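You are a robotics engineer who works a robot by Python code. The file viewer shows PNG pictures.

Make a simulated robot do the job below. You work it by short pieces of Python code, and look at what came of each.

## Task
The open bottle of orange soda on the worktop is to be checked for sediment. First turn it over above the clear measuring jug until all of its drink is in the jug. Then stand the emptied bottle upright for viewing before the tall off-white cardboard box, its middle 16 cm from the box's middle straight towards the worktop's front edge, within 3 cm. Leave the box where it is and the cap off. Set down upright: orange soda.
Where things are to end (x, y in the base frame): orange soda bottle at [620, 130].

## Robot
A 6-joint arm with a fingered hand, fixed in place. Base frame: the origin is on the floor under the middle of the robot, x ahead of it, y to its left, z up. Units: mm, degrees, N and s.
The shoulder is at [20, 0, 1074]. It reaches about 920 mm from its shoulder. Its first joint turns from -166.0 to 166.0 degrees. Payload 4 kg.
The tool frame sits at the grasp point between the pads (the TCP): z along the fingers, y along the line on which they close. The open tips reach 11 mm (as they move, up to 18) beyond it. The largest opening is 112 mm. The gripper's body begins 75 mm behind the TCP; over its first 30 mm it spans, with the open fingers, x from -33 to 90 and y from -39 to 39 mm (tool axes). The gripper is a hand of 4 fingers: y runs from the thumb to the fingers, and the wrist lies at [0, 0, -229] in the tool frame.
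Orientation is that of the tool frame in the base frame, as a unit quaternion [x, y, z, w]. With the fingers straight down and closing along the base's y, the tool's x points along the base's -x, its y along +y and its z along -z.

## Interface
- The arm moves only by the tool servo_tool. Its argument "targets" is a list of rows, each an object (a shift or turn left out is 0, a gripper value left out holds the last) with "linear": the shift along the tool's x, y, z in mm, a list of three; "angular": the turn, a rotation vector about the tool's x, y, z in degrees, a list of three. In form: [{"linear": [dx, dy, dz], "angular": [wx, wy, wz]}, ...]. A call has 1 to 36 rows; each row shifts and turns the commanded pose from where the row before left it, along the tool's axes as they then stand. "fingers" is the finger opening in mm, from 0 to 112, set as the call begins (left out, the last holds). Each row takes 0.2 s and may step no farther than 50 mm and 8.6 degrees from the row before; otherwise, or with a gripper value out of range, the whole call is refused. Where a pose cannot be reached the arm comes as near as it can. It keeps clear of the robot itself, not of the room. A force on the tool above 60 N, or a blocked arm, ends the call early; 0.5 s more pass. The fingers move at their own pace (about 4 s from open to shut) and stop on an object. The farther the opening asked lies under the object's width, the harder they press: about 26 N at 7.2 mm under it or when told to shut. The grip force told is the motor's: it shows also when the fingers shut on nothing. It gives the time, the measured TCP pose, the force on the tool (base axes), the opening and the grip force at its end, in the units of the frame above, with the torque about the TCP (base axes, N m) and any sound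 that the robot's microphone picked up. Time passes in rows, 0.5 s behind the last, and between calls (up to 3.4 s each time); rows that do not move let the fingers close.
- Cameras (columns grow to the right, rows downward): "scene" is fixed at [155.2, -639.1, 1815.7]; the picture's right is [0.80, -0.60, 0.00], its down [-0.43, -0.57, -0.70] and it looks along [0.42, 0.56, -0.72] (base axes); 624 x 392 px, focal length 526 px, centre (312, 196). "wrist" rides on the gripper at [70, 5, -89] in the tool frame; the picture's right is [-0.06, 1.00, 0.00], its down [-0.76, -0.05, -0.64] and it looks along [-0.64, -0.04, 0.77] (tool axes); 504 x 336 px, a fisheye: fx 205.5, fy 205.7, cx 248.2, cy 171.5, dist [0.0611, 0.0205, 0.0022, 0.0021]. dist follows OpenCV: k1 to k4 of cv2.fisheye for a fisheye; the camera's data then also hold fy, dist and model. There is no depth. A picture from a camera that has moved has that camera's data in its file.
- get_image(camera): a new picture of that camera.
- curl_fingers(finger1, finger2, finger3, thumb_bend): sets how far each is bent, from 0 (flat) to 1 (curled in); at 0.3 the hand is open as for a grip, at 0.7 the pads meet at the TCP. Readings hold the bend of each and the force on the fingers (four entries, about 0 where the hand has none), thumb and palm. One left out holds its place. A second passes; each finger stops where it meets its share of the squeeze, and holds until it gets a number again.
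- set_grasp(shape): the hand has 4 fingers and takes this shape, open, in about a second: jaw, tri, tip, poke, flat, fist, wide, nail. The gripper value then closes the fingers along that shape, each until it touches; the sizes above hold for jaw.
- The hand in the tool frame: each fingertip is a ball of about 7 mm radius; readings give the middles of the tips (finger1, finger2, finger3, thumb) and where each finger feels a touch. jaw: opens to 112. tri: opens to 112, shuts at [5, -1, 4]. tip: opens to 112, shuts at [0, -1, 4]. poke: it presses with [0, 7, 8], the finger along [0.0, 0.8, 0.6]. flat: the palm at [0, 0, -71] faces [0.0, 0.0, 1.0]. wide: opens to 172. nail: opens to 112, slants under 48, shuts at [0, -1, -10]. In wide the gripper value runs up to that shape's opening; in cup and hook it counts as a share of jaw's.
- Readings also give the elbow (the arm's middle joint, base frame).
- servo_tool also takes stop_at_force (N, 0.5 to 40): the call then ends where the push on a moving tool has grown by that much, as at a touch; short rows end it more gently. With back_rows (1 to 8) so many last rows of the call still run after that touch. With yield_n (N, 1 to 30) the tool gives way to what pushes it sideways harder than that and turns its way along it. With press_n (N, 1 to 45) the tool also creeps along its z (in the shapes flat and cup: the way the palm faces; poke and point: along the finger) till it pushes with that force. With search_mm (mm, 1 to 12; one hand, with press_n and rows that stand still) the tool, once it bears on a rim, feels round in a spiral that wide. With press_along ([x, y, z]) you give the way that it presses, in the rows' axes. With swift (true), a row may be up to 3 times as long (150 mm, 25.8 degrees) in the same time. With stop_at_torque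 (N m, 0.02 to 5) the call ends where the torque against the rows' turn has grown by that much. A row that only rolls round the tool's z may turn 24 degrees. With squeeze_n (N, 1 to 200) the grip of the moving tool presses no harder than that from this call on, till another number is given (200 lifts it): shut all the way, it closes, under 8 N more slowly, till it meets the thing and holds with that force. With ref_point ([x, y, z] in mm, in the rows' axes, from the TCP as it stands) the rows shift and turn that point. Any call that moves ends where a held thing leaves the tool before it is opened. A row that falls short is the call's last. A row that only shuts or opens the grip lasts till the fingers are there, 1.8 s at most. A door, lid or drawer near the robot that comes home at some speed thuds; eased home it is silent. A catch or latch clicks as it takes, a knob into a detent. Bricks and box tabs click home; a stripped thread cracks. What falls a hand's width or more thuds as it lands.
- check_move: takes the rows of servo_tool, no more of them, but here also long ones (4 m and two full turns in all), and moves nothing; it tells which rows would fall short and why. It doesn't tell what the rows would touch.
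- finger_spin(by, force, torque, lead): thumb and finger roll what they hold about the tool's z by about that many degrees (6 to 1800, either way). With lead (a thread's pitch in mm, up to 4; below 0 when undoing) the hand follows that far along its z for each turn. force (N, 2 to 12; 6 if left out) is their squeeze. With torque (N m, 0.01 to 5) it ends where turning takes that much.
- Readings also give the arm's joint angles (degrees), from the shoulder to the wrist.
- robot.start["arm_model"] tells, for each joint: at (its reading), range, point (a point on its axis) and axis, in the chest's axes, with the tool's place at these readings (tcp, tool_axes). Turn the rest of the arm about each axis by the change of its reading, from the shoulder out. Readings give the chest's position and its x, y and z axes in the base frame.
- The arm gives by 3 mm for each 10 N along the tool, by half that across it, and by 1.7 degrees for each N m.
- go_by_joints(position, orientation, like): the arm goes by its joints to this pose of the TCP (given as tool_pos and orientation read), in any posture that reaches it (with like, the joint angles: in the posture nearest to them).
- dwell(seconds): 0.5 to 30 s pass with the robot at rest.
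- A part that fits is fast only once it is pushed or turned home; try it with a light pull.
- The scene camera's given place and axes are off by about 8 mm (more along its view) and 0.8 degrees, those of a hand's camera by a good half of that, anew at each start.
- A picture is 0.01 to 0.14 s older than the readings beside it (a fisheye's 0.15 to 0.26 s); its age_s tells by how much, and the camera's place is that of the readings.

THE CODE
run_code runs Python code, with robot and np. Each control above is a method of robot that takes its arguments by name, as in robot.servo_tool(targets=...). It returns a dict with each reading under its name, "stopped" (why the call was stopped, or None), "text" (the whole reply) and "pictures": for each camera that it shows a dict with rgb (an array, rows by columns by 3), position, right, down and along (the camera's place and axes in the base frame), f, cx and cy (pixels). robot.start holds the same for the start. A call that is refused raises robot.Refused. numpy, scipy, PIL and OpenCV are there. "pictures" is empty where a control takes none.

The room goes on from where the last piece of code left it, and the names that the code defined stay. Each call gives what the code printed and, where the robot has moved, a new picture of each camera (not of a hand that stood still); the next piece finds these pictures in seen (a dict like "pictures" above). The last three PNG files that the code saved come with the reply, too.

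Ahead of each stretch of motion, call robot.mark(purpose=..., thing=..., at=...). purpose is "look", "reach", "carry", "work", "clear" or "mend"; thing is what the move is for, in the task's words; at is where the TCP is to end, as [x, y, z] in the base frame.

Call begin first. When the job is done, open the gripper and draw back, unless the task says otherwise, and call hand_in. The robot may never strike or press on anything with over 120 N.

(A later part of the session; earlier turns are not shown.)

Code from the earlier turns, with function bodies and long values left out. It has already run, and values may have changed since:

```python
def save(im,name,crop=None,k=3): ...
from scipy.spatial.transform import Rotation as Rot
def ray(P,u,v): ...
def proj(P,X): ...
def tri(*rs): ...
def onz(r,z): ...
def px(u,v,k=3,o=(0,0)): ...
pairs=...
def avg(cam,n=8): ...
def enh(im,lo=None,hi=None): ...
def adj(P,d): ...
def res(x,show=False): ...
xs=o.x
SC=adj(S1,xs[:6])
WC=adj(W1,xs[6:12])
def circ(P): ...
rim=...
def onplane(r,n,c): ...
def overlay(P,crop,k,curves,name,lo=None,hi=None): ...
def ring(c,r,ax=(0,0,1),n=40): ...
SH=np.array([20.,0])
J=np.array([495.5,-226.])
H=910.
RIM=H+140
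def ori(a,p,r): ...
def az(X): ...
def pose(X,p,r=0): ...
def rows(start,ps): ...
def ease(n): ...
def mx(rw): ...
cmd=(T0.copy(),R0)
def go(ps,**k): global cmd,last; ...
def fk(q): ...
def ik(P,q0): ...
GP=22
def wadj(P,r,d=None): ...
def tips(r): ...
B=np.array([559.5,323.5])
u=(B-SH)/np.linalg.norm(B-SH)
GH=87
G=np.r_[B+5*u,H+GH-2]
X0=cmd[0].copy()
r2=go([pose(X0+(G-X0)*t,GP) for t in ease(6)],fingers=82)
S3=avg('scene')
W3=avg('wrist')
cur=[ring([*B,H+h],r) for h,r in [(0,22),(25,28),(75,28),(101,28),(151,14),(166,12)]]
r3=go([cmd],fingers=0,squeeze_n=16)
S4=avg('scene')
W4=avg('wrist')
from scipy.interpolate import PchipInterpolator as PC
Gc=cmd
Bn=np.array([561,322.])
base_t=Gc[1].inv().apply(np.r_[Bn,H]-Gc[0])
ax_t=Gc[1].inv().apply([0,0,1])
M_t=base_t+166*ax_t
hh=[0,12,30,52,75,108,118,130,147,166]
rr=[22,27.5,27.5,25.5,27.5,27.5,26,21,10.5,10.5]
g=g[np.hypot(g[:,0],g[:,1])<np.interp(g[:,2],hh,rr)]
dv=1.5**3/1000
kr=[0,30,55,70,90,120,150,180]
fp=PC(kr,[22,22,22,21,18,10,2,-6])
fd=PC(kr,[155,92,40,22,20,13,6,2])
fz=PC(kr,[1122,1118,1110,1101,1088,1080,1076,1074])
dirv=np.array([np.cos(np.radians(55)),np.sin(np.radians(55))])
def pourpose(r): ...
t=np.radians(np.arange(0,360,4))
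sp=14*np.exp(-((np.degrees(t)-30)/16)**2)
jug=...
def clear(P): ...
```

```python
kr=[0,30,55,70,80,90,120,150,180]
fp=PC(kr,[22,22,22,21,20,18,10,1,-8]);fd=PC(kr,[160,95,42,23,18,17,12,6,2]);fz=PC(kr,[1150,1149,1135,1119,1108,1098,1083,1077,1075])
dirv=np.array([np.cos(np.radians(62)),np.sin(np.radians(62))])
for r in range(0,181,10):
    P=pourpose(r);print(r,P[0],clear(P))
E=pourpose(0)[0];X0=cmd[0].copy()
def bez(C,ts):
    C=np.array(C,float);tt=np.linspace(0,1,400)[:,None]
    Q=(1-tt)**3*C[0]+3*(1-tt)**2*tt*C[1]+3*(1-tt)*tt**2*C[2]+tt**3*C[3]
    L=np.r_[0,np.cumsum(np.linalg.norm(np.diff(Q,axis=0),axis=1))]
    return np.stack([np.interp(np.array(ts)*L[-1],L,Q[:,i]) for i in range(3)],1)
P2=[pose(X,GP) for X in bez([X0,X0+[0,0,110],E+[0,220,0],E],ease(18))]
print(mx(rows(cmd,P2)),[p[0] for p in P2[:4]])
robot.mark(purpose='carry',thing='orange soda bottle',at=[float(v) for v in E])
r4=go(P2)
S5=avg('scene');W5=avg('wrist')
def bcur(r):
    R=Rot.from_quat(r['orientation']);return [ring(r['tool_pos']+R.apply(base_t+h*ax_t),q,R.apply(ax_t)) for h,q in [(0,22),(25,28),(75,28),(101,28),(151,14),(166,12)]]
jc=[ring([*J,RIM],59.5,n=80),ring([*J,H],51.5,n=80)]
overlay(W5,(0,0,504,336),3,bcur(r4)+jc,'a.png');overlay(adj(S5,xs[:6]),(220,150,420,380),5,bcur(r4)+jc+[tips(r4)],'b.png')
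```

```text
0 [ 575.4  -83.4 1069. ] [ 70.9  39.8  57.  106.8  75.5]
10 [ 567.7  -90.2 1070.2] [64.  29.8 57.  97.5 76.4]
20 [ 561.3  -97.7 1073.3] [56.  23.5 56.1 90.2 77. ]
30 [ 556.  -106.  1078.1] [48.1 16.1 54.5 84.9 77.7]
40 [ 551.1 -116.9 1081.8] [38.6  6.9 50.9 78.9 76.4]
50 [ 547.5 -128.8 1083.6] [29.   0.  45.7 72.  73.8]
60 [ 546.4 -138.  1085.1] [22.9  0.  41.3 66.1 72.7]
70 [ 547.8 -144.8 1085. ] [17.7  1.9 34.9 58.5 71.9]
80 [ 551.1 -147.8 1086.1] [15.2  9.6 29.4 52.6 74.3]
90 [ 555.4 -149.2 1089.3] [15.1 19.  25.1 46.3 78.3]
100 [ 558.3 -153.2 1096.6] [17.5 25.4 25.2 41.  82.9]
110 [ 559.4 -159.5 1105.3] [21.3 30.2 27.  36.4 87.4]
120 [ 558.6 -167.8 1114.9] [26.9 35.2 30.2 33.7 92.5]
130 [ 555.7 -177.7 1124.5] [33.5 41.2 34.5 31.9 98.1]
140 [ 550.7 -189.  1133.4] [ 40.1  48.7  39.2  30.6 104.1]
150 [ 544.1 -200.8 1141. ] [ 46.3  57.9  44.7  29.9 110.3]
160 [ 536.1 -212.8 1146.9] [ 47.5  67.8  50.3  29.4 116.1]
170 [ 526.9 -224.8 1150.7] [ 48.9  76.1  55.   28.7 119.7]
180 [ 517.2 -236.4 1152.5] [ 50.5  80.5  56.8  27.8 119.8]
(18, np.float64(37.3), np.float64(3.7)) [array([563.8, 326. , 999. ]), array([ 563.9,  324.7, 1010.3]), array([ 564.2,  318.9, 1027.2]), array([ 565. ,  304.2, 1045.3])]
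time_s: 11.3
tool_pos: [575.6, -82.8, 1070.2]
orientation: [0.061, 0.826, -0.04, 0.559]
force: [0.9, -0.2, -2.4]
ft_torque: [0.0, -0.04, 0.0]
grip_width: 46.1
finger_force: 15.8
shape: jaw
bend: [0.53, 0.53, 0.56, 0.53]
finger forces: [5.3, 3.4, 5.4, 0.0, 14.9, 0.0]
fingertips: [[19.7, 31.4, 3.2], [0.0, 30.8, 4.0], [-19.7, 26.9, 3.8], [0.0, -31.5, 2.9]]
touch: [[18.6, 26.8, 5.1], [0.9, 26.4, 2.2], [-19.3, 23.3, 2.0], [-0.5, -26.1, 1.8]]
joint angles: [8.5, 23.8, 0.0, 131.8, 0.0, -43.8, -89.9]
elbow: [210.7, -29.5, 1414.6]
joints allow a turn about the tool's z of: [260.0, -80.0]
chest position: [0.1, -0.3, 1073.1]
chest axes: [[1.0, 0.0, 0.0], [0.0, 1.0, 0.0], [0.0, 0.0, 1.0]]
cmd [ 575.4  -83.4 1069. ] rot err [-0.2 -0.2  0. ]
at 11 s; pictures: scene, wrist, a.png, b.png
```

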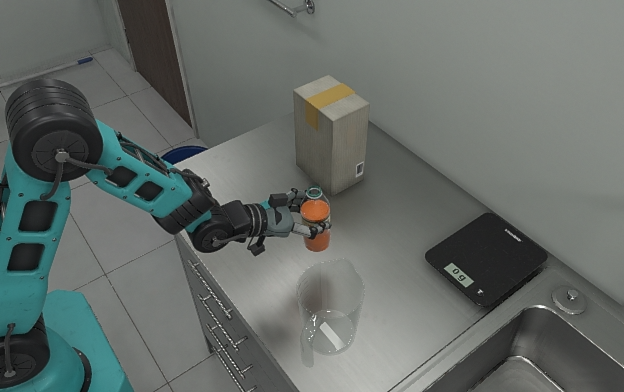

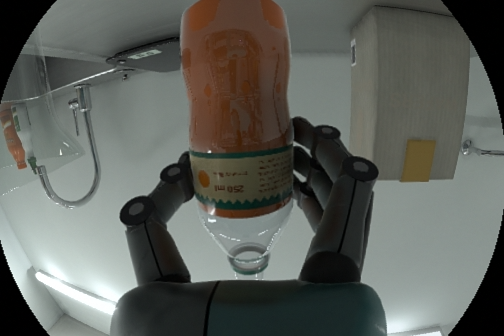

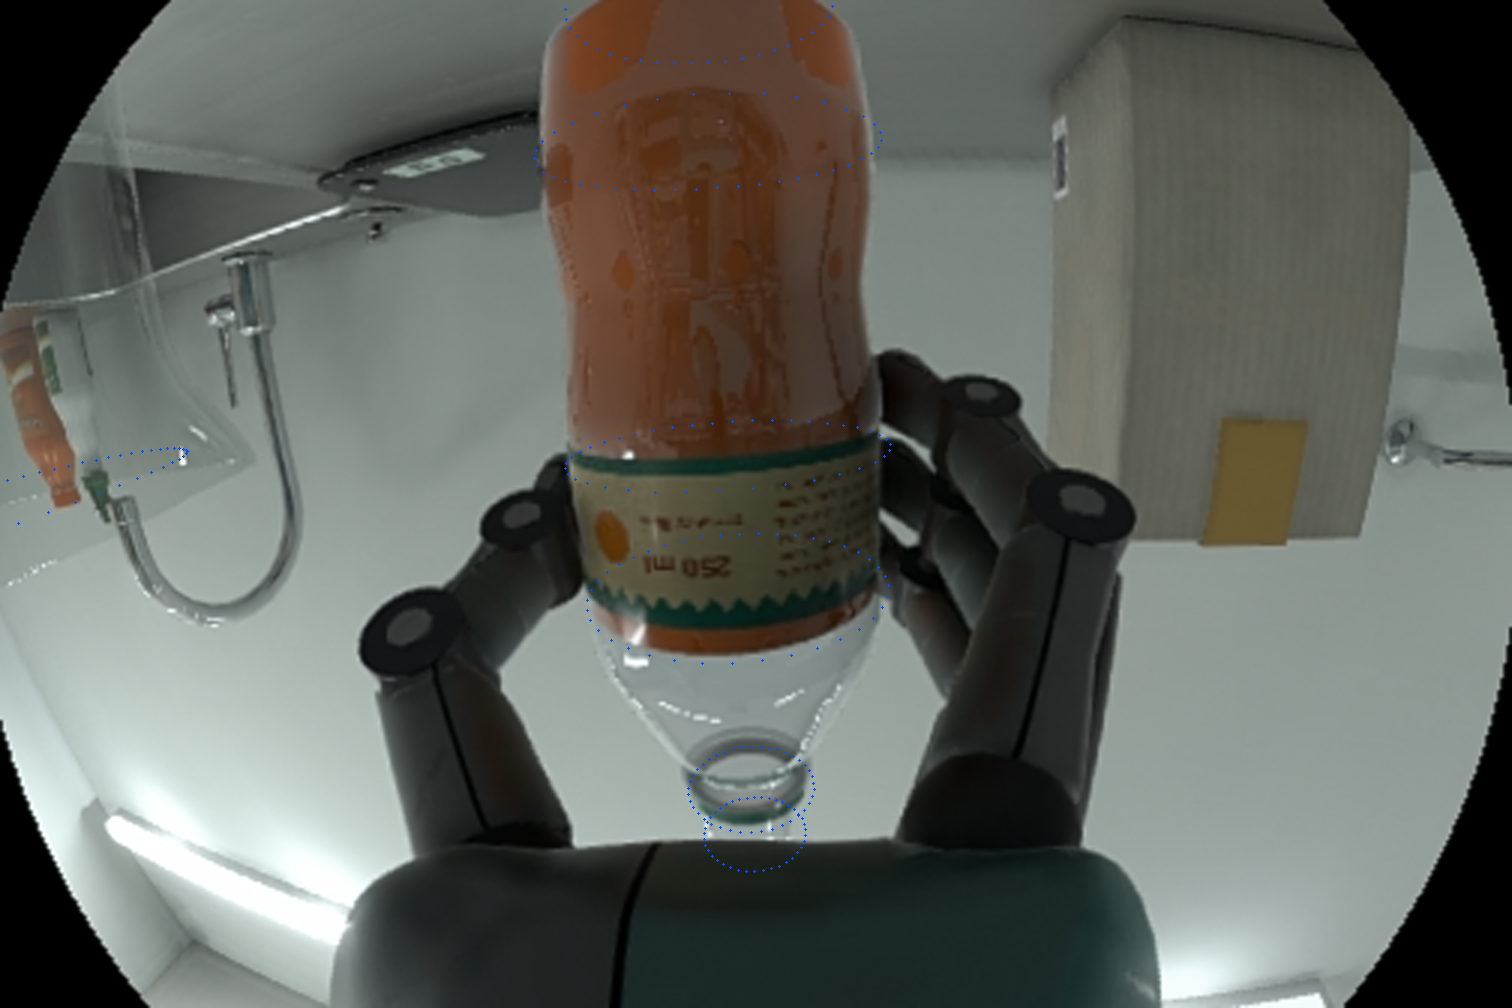

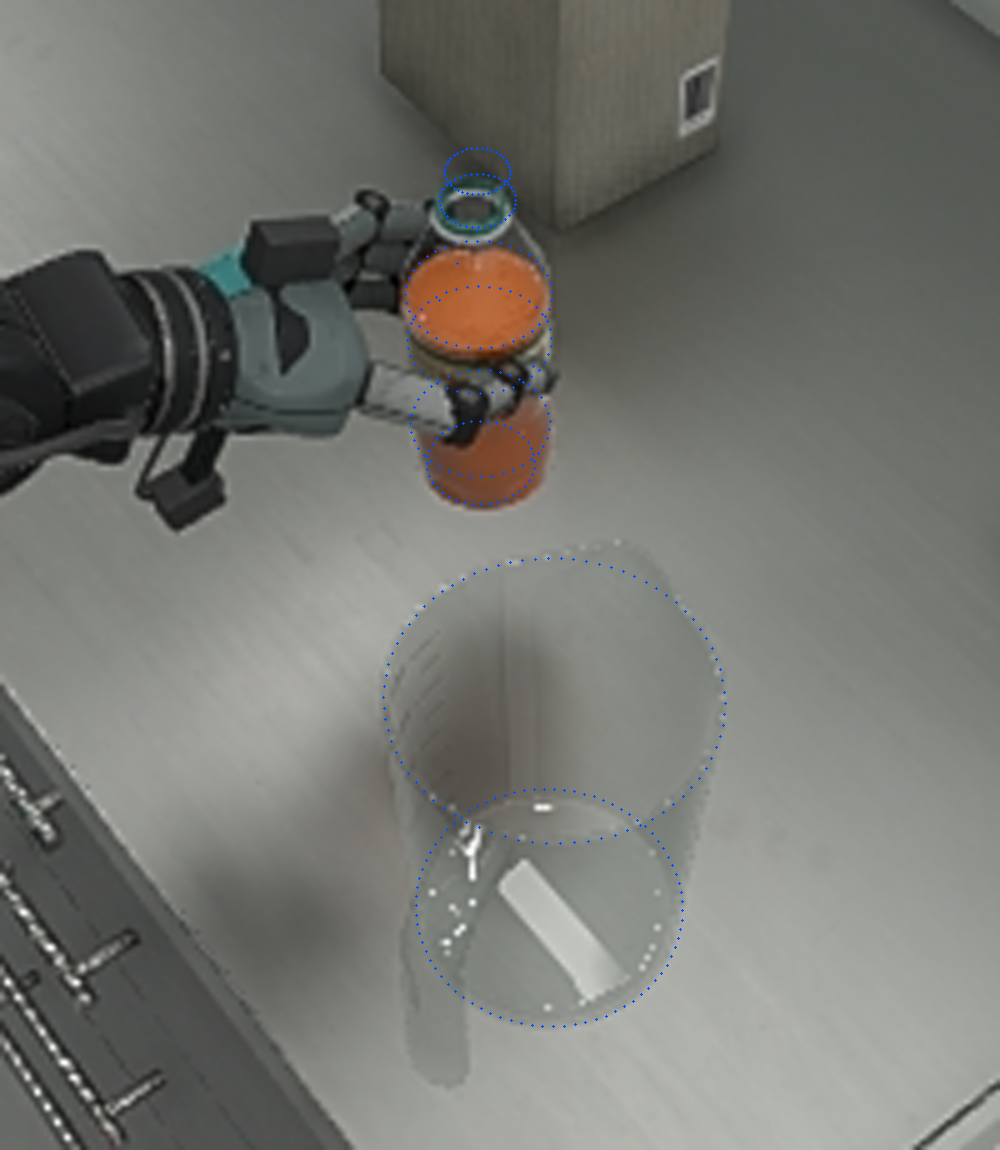

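```python
W5c=wadj(W5,r4)
for Wx in (W5,W5c):
    print('spout',tri(ray(SC,*px(520,104,8,(280,245))),ray(Wx,*px(255,461))))
    for h in (140,144,148,152):
        c=circ([onz(ray(SC,*px(*a,8,(280,245))),H+h) for a in rim])
        print(h,c[:2],[round(float(np.linalg.norm(onz(ray(Wx,*px(*a)),H+h)[:2]-c[0])),1) for a in [(10,583),(50,566),(100,545),(170,511),(20,508)]],[round(float(np.linalg.norm(onz(ray(WC,*px(*a,10,(70,105))),H+h)[:2]-c[0])),1) for a in [(350,462),(450,490),(530,545),(590,610)]])
    for n,a in {'bfr':(1124,15),'tfl':(1361,536)}.items(): print(n,tri(ray(SC,*px(*pairs[n][0])),ray(Wx,*px(*a))))
R4=Rot.from_quat(r4['orientation']);xv=R4.apply([1,0,0])
for a in [(408,627),(522,515)]:
    X=onplane(ray(W5,*px(*a)),xv,xv@r4['tool_pos']+9);print('thumb joint',R4.inv().apply(X-r4['tool_pos']))
save(enh(W5['rgb'][60:230,0:120],70,150),'a.png',None,7)
```

```text
spout (array([ 557.7, -189.8, 1054.6]), [1.8, 1.8])
140 (array([ 495.4, -225.1]), np.float64(59.5)) [98.9, 98.4, 97.9, 94.6, 41.4] [55.2, 54.9, 54.2, 54.7]
144 (array([ 493.6, -227.2]), np.float64(59.1)) [78.2, 78.0, 78.1, 76.2, 27.6] [57.1, 59.1, 59.6, 60.4]
148 (array([ 491.9, -229.4]), np.float64(58.8)) [58.3, 58.9, 60.8, 63.5, 59.9] [59.6, 63.6, 65.0, 66.1]
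152 (array([ 490.1, -231.5]), np.float64(58.5)) [40.2, 43.2, 48.8, 60.2, 100.9] [62.6, 68.3, 70.5, 71.7]
bfr (array([726.4,  55.4, 913.5]), [0.0, 0.0])
tfl (array([ 727.1,  199.7, 1137.6]), [2.6, 2.6])
spout (array([ 557.2, -190.4, 1055.9]), [2.1, 2.1])
140 (array([ 495.4, -225.1]), np.float64(59.5)) [106.2, 105.7, 105.2, 101.9, 50.3] [55.2, 54.9, 54.2, 54.7]
144 (array([ 493.6, -227.2]), np.float64(59.1)) [85.1, 84.9, 84.8, 82.3, 24.2] [57.1, 59.1, 59.6, 60.4]
148 (array([ 491.9, -229.4]), np.float64(58.8)) [64.6, 65.0, 66.3, 67.2, 49.2] [59.6, 63.6, 65.0, 66.1]
152 (array([ 490.1, -231.5]), np.float64(58.5)) [45.5, 47.5, 51.8, 60.0, 89.6] [62.6, 68.3, 70.5, 71.7]
bfr (array([728. ,  60. , 912.1]), [2.8, 2.8])
tfl (array([ 723.5,  200.8, 1139.4]), [1.1, 1.1])
thumb joint [  9.  -47.7 -38.3]
thumb joint [  9.  -36.3 -14. ]
at 11 s; pictures: a.png
```

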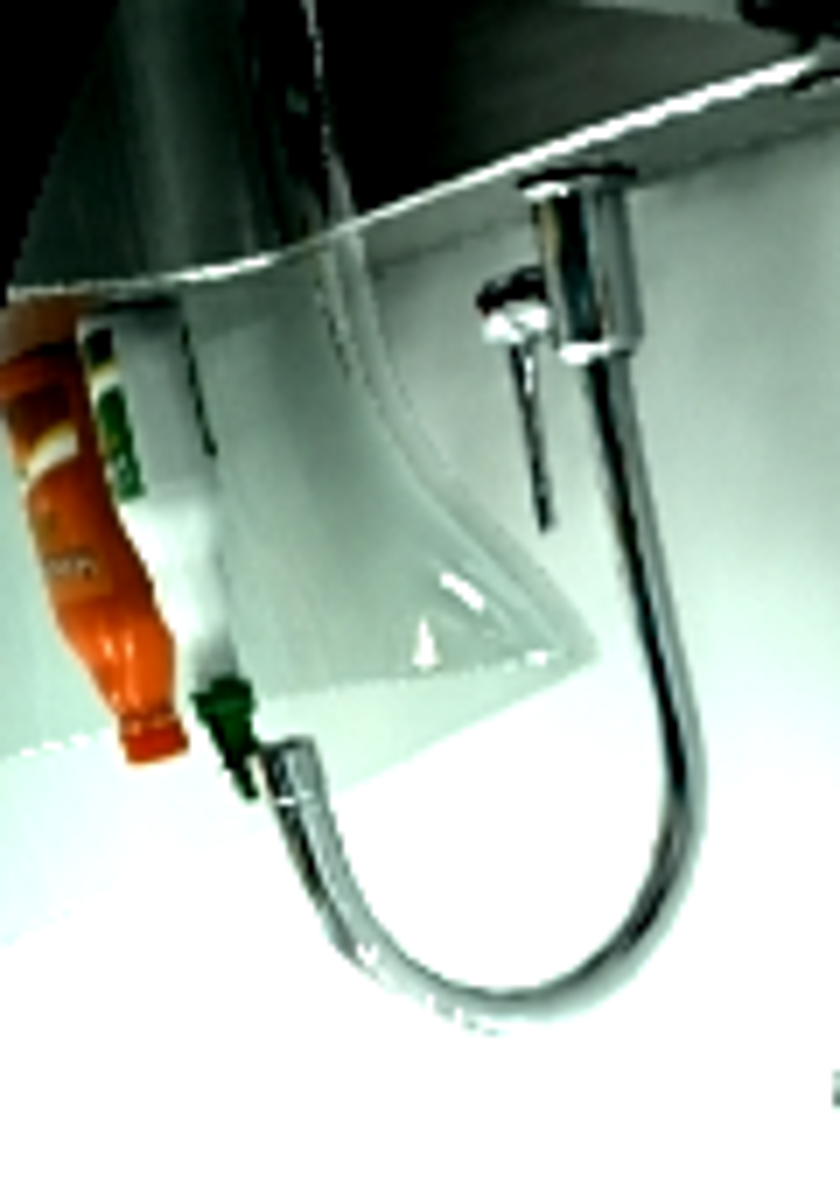

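```python
J=np.array([493.5,-227.5]);RIM=1057.
sp=17*np.exp(-((np.degrees(t)-31)/16)**2)
jug=np.vstack([np.c_[J[0]+(51+9*f+sp*f**3)*np.cos(t),J[1]+(51+9*f+sp*f**3)*np.sin(t),0*t+H+(RIM-H)*f] for f in np.linspace(0,1,20)]+[np.linspace([442,-254,1050],[405,-272,1050],8)])
thumb=np.vstack([np.linspace(a,b,10) for a,b in [([0,-22,-78],[0,-47.7,-38.3]),([0,-47.7,-38.3],[0,-37,-14]),([0,-37,-14],[0,-31.5,3])]])
def clear2(P):
    c=clear(P);q=P[1].inv().apply(jug-P[0]);c[1]=np.linalg.norm(q[:,None]-thumb,axis=2).min()-10;return c
Mnow=cmd[0]+cmd[1].apply(M_t);d0=np.linalg.norm(Mnow[:2]-J);dirv=(Mnow[:2]-J)/d0;print(Mnow,d0,dirv)
kr=[0,30,55,70,80,90,120,150,180]
fp=PC(kr,[22,22,22,22,21,19,10,1,-8]);fd=PC(kr,[d0,100,47,26,19,18,12,6,2]);fz=PC(kr,[1150,1163,1150,1130,1116,1105,1089,1083,1081])
for r in range(0,181,10):
    P=pourpose(r);print(r,P[0],clear2(P))
print(robot.check_move(targets=rows(cmd,[pourpose(r) for r in range(10,181,10)]))['text'])
```

```text
[ 570.6  -84.7 1150. ] 162.26683778503622 [0.5 0.9]
0 [ 575.4  -83.4 1069. ] [ 70.2  46.2  57.2 103.2  76.5]
10 [ 568.2  -89.1 1078. ] [65.6 40.7 59.4 99.8 78.9]
20 [ 562.   -95.6 1085.5] [60.8 36.3 61.  96.3 81.2]
30 [ 556.7 -103.3 1092.1] [55.5 32.7 61.4 92.8 83.1]
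40 [ 551.8 -113.8 1096.4] [47.4 27.8 58.8 87.4 82.8]
50 [ 548.  -125.5 1098.6] [38.4 22.2 54.1 80.7 80.6]
60 [ 546.4 -135.4 1099.3] [31.2 18.2 49.1 73.9 79.2]
70 [ 546.7 -143.5 1095.6] [22.2 14.1 40.2 63.7 76.5]
80 [ 549.5 -148.5 1093.6] [16.  15.1 31.4 54.6 76. ]
90 [ 554.  -150.  1095.7] [14.8 21.8 26.1 47.1 79.4]
100 [ 556.9 -154.3 1102.6] [16.7 27.  25.5 41.  83.3]
110 [ 557.9 -161.  1111.2] [20.2 30.8 26.6 35.8 87.1]
120 [ 556.8 -169.5 1120.9] [26.  36.7 29.3 32.7 91.7]
130 [ 553.8 -179.5 1130.6] [32.8 44.3 33.4 30.9 97.2]
140 [ 548.8 -190.7 1139.4] [ 39.6  52.1  38.2  29.6 103.1]
150 [ 542.2 -202.5 1147. ] [ 45.9  60.4  43.7  28.9 109.3]
160 [ 534.1 -214.5 1152.9] [ 47.1  69.3  49.3  28.4 115.1]
170 [ 525.  -226.4 1156.7] [ 48.4  78.1  54.   27.7 118.7]
180 [ 515.1 -238.  1158.5] [ 50.1  80.7  55.8  26.8 118.8]
every row is in reach
fingertips at the last pose, as now bent (base frame): [[502.0, -266.0, 1179.0], [505.0, -268.0, 1160.0], [509.0, -265.0, 1141.0], [531.0, -211.0, 1160.0]]
at 11 s; pictures: scene, wrist
```

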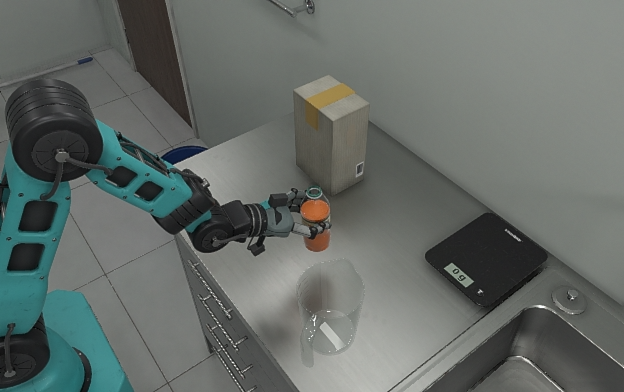

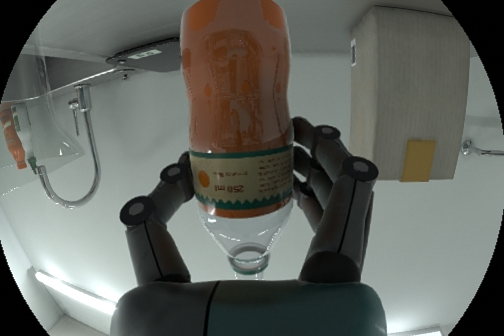

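```python
robot.mark(purpose='work',thing='orange soda bottle, turned over above the measuring jug',at=[float(v) for v in pourpose(180)[0]])
P3=[pourpose(72*e) for e in ease(16)];print(mx(rows(cmd,P3)))
r5=go(P3)
jc=[ring([*J,RIM],59,n=80),ring([*J,H],51.5,n=80)]
def look(r,crop=(220,170,420,380)):
    S=avg('scene',4);W=avg('wrist',4)
    overlay(W,(0,0,504,336),3,bcur(r)+jc,'a.png');overlay(adj(S,xs[:6]),crop,5,bcur(r)+jc+[tips(r)],'b.png');return adj(S,xs[:6]),W
S6,W6=look(r5)
```

```text
(16, np.float64(8.6), np.float64(7.1))
time_s: 14.7
tool_pos: [546.6, -143.9, 1095.3]
orientation: [0.571, 0.602, 0.264, 0.492]
force: [0.2, 0.0, -2.0]
ft_torque: [-0.06, 0.05, 0.01]
grip_width: 46.1
finger_force: 16.1
shape: jaw
bend: [0.53, 0.53, 0.56, 0.53]
finger forces: [4.7, 3.0, 5.0, 0.1, 16.0, 0.0]
fingertips: [[18.6, 29.4, 3.6], [0.0, 30.8, 4.0], [-18.5, 25.6, 4.2], [0.5, -32.5, 3.0]]
touch: [[19.2, 26.0, 5.9], [0.4, 26.0, 2.7], [-18.6, 21.5, 1.8], [0.0, -27.1, 1.3]]
joint angles: [15.5, 18.7, 0.0, 133.3, -0.3, -39.9, -18.6]
elbow: [175.7, -43.0, 1433.0]
joints allow a turn about the tool's z of: [190.0, -150.0]
chest position: [0.1, -0.3, 1073.1]
chest axes: [[1.0, 0.0, 0.0], [0.0, 1.0, 0.0], [0.0, 0.0, 1.0]]
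cmd [ 547.  -144.7 1095.1] rot err [ 0.2  0.1 -0.3]
at 16 s; pictures: scene, wrist, a.png, b.png
```

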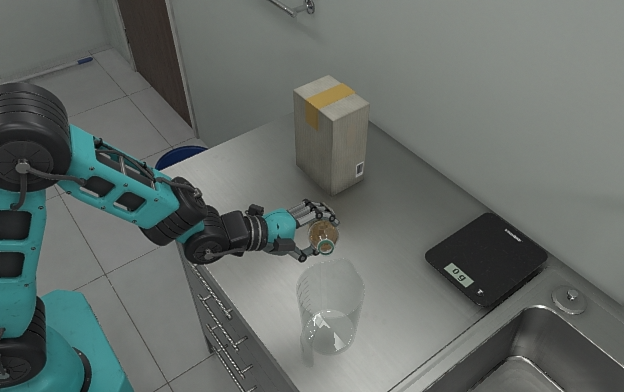

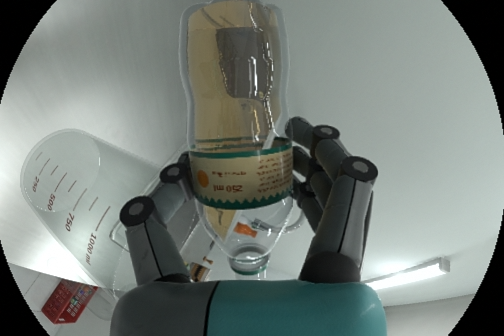

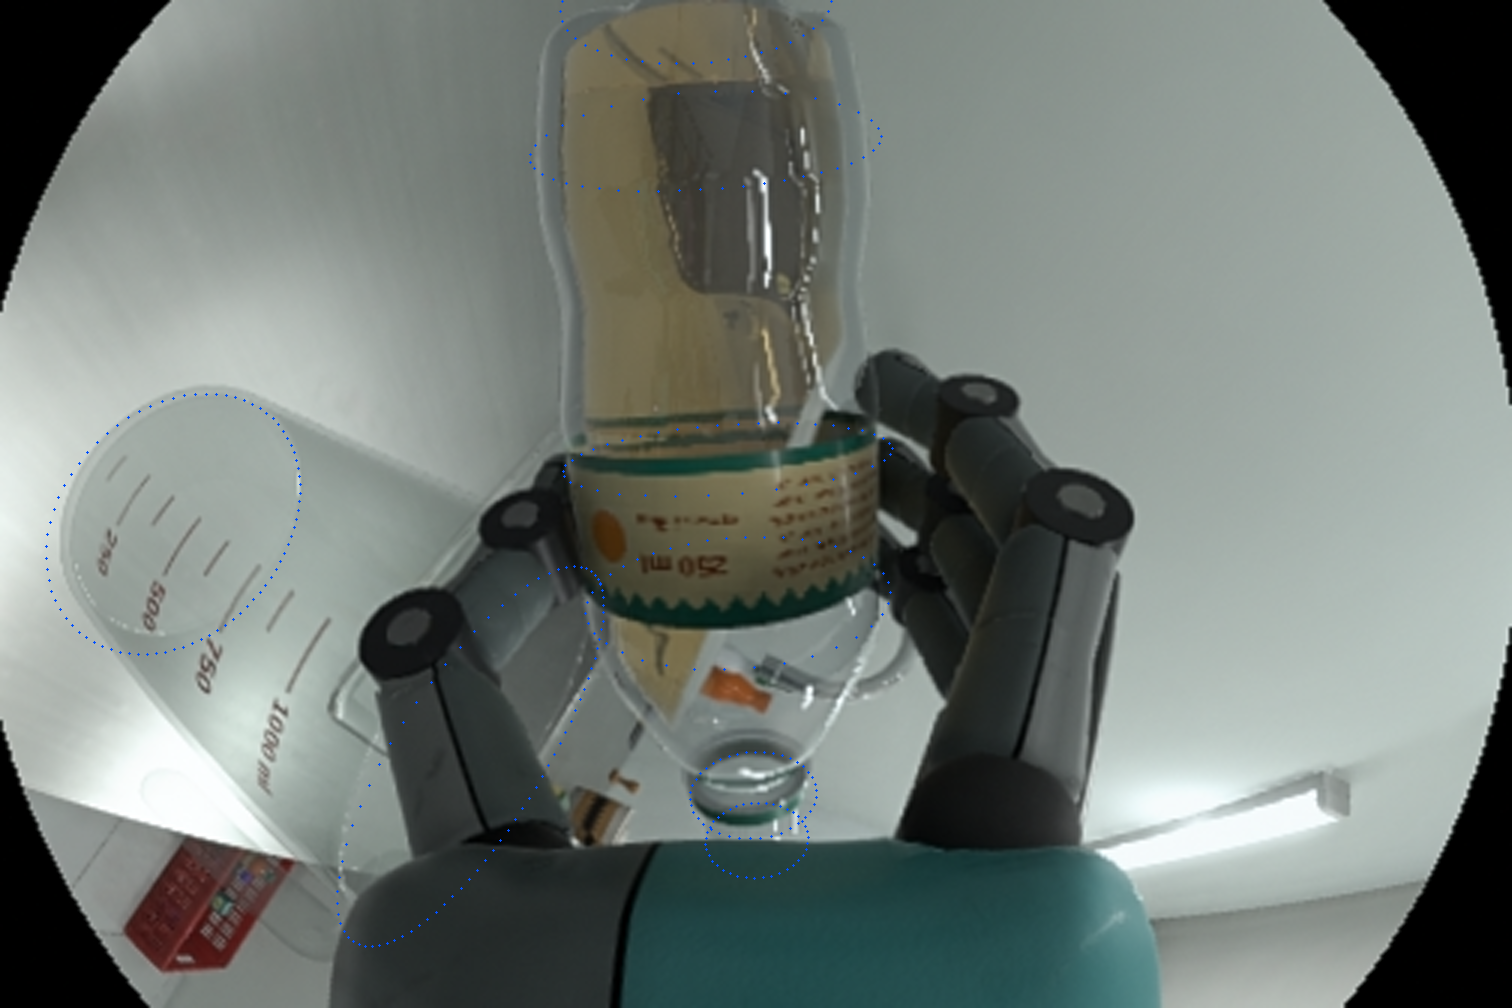

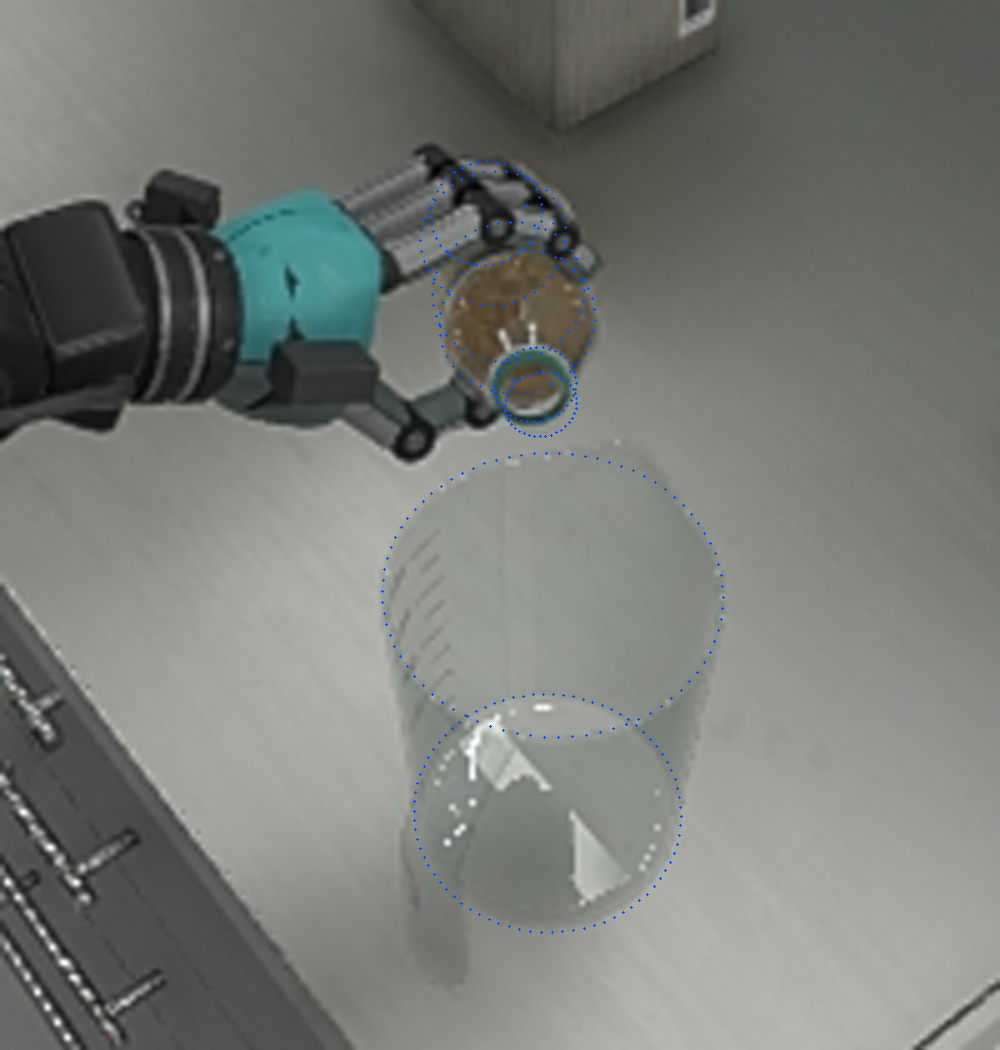

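```python
r6=go([pourpose(r) for r in np.linspace(72,106,35)[1:]])
S7,W7=look(r6)
```

```text
time_s: 23.2
tool_pos: [556.7, -158.9, 1108.7]
orientation: [0.692, 0.382, 0.43, 0.436]
force: [-0.7, 0.0, -0.9]
ft_torque: [-0.01, -0.01, 0.0]
grip_width: 46.1
finger_force: 15.8
shape: jaw
bend: [0.53, 0.53, 0.56, 0.53]
finger forces: [5.3, 3.3, 5.2, 0.1, 15.6, 0.0]
fingertips: [[18.6, 29.4, 3.6], [0.0, 30.8, 4.0], [-18.5, 25.6, 4.2], [0.5, -32.5, 3.0]]
touch: [[18.8, 26.2, 4.5], [1.4, 26.4, 2.9], [-19.5, 21.8, 2.1], [0.2, -26.8, 2.0]]
joint angles: [16.3, 21.3, 0.0, 133.4, 0.3, -50.1, 16.0]
elbow: [190.9, -49.5, 1423.3]
joints allow a turn about the tool's z of: [150.0, -190.0]
chest position: [0.1, -0.3, 1073.1]
chest axes: [[1.0, 0.0, 0.0], [0.0, 1.0, 0.0], [0.0, 0.0, 1.0]]
cmd [ 557.8 -158.1 1107.6] rot err [ 0.  -0.1 -0.3]
at 25 s; pictures: scene, wrist, a.png, b.png
```

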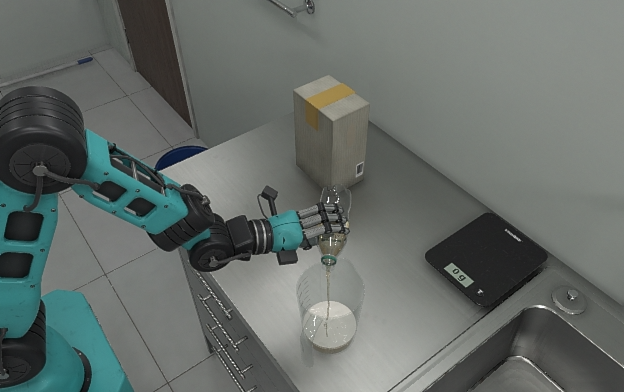

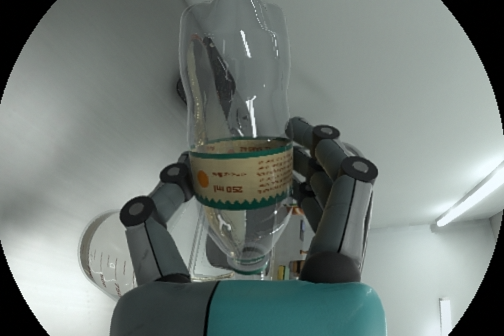

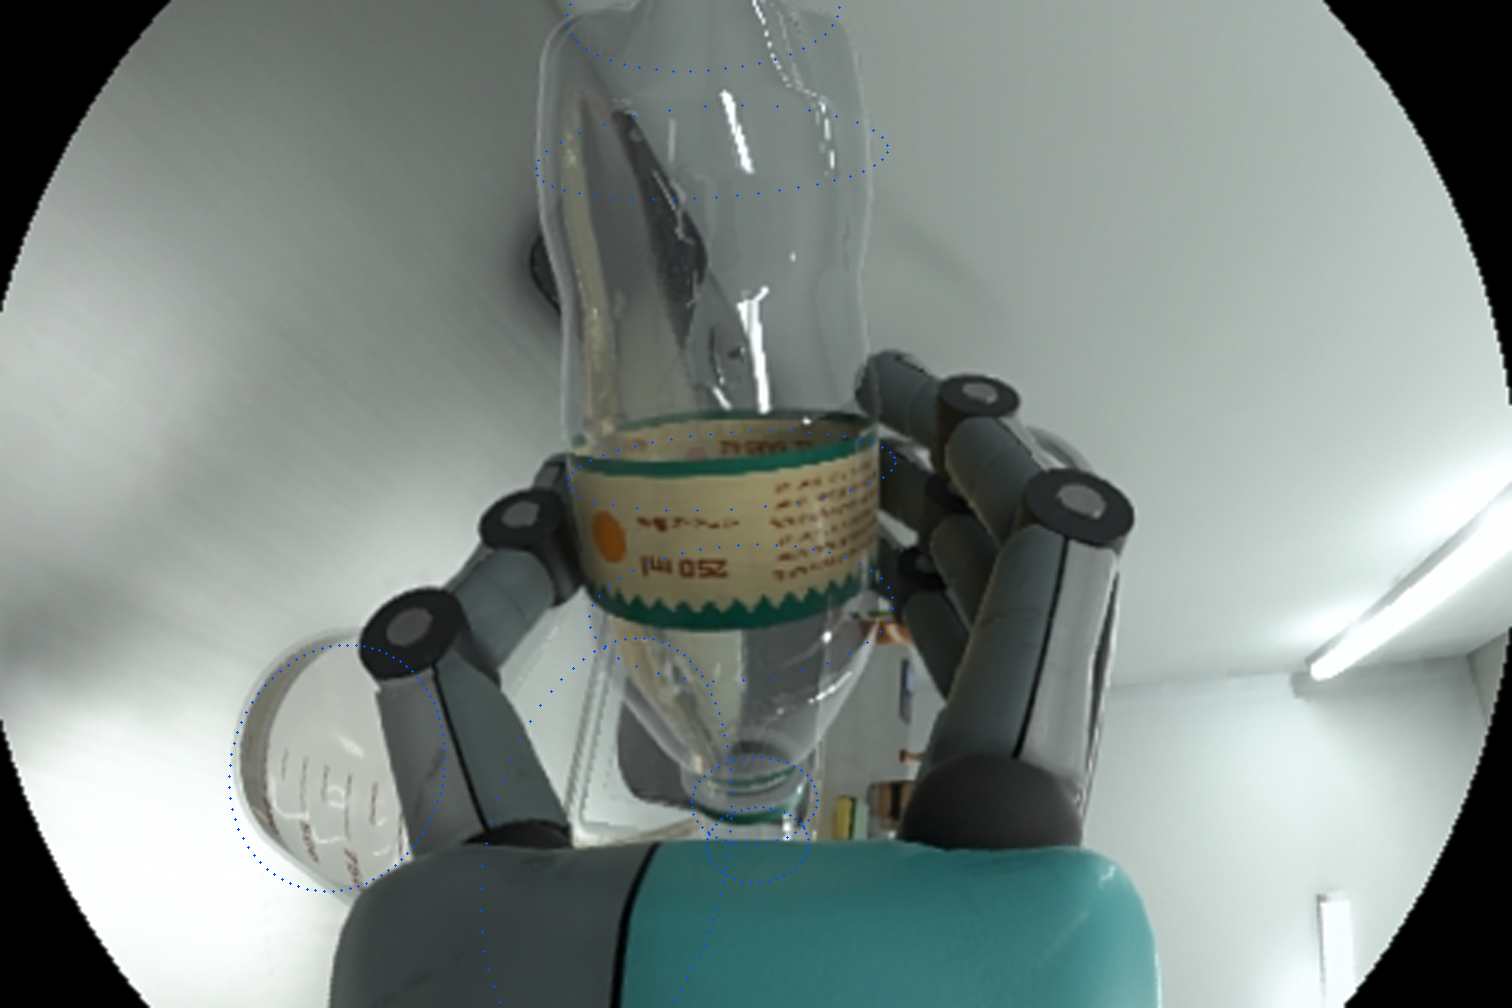

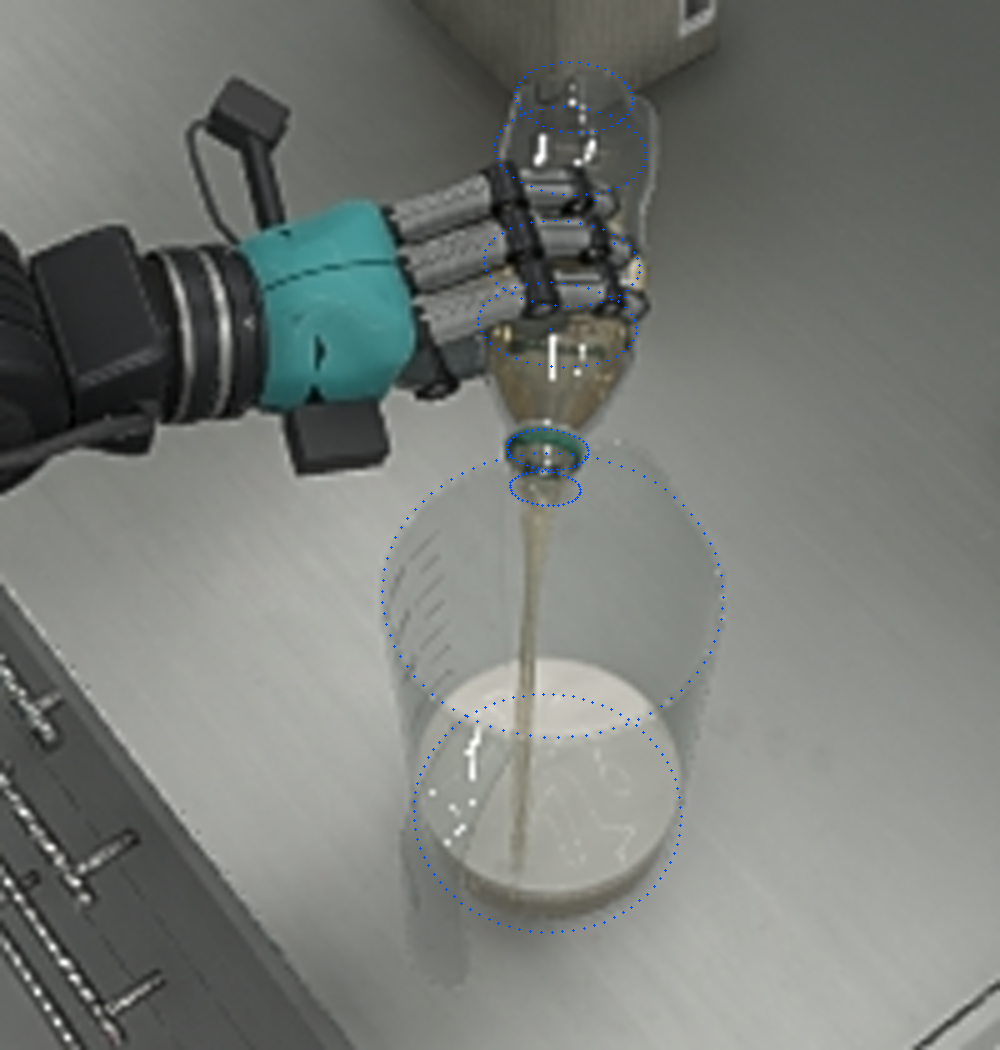

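```python
P5=[pourpose(106+74*e) for e in ease(20)]
r7=go(P5+[P5[-1]]*8)
S8,W8=look(r7)
save(S8['rgb'],'c.png',(220,150,420,380),5)
```

```text
time_s: 34.6
tool_pos: [515.5, -237.6, 1159.0]
orientation: [0.639, -0.146, 0.736, 0.171]
force: [-1.1, 0.5, -0.4]
mean force: [-0.14, -0.2, -0.67]
ft_torque: [-0.01, 0.0, 0.02]
grip_width: 46.0
finger_force: 15.7
shape: jaw
bend: [0.53, 0.53, 0.56, 0.53]
finger forces: [5.5, 3.3, 5.5, 0.1, 15.0, 0.1]
fingertips: [[18.6, 29.4, 3.6], [0.0, 30.8, 4.0], [-18.5, 25.6, 4.2], [0.5, -32.5, 3.0]]
touch: [[18.8, 25.6, 5.4], [0.8, 26.5, 2.0], [-18.8, 23.1, 1.4], [0.0, -26.8, 2.0]]
joint angles: [25.9, 26.1, 0.0, 138.1, -0.8, -82.2, 88.9]
elbow: [204.3, -88.6, 1405.6]
joints allow a turn about the tool's z of: [90.0, -270.0]
chest position: [0.1, -0.3, 1073.1]
chest axes: [[1.0, 0.0, 0.0], [0.0, 1.0, 0.0], [0.0, 0.0, 1.0]]
cmd [ 515.1 -238.  1158.5] rot err [-0.3  0.1 -0.2]
at 35 s; pictures: scene, wrist, a.png, b.png, c.png
```

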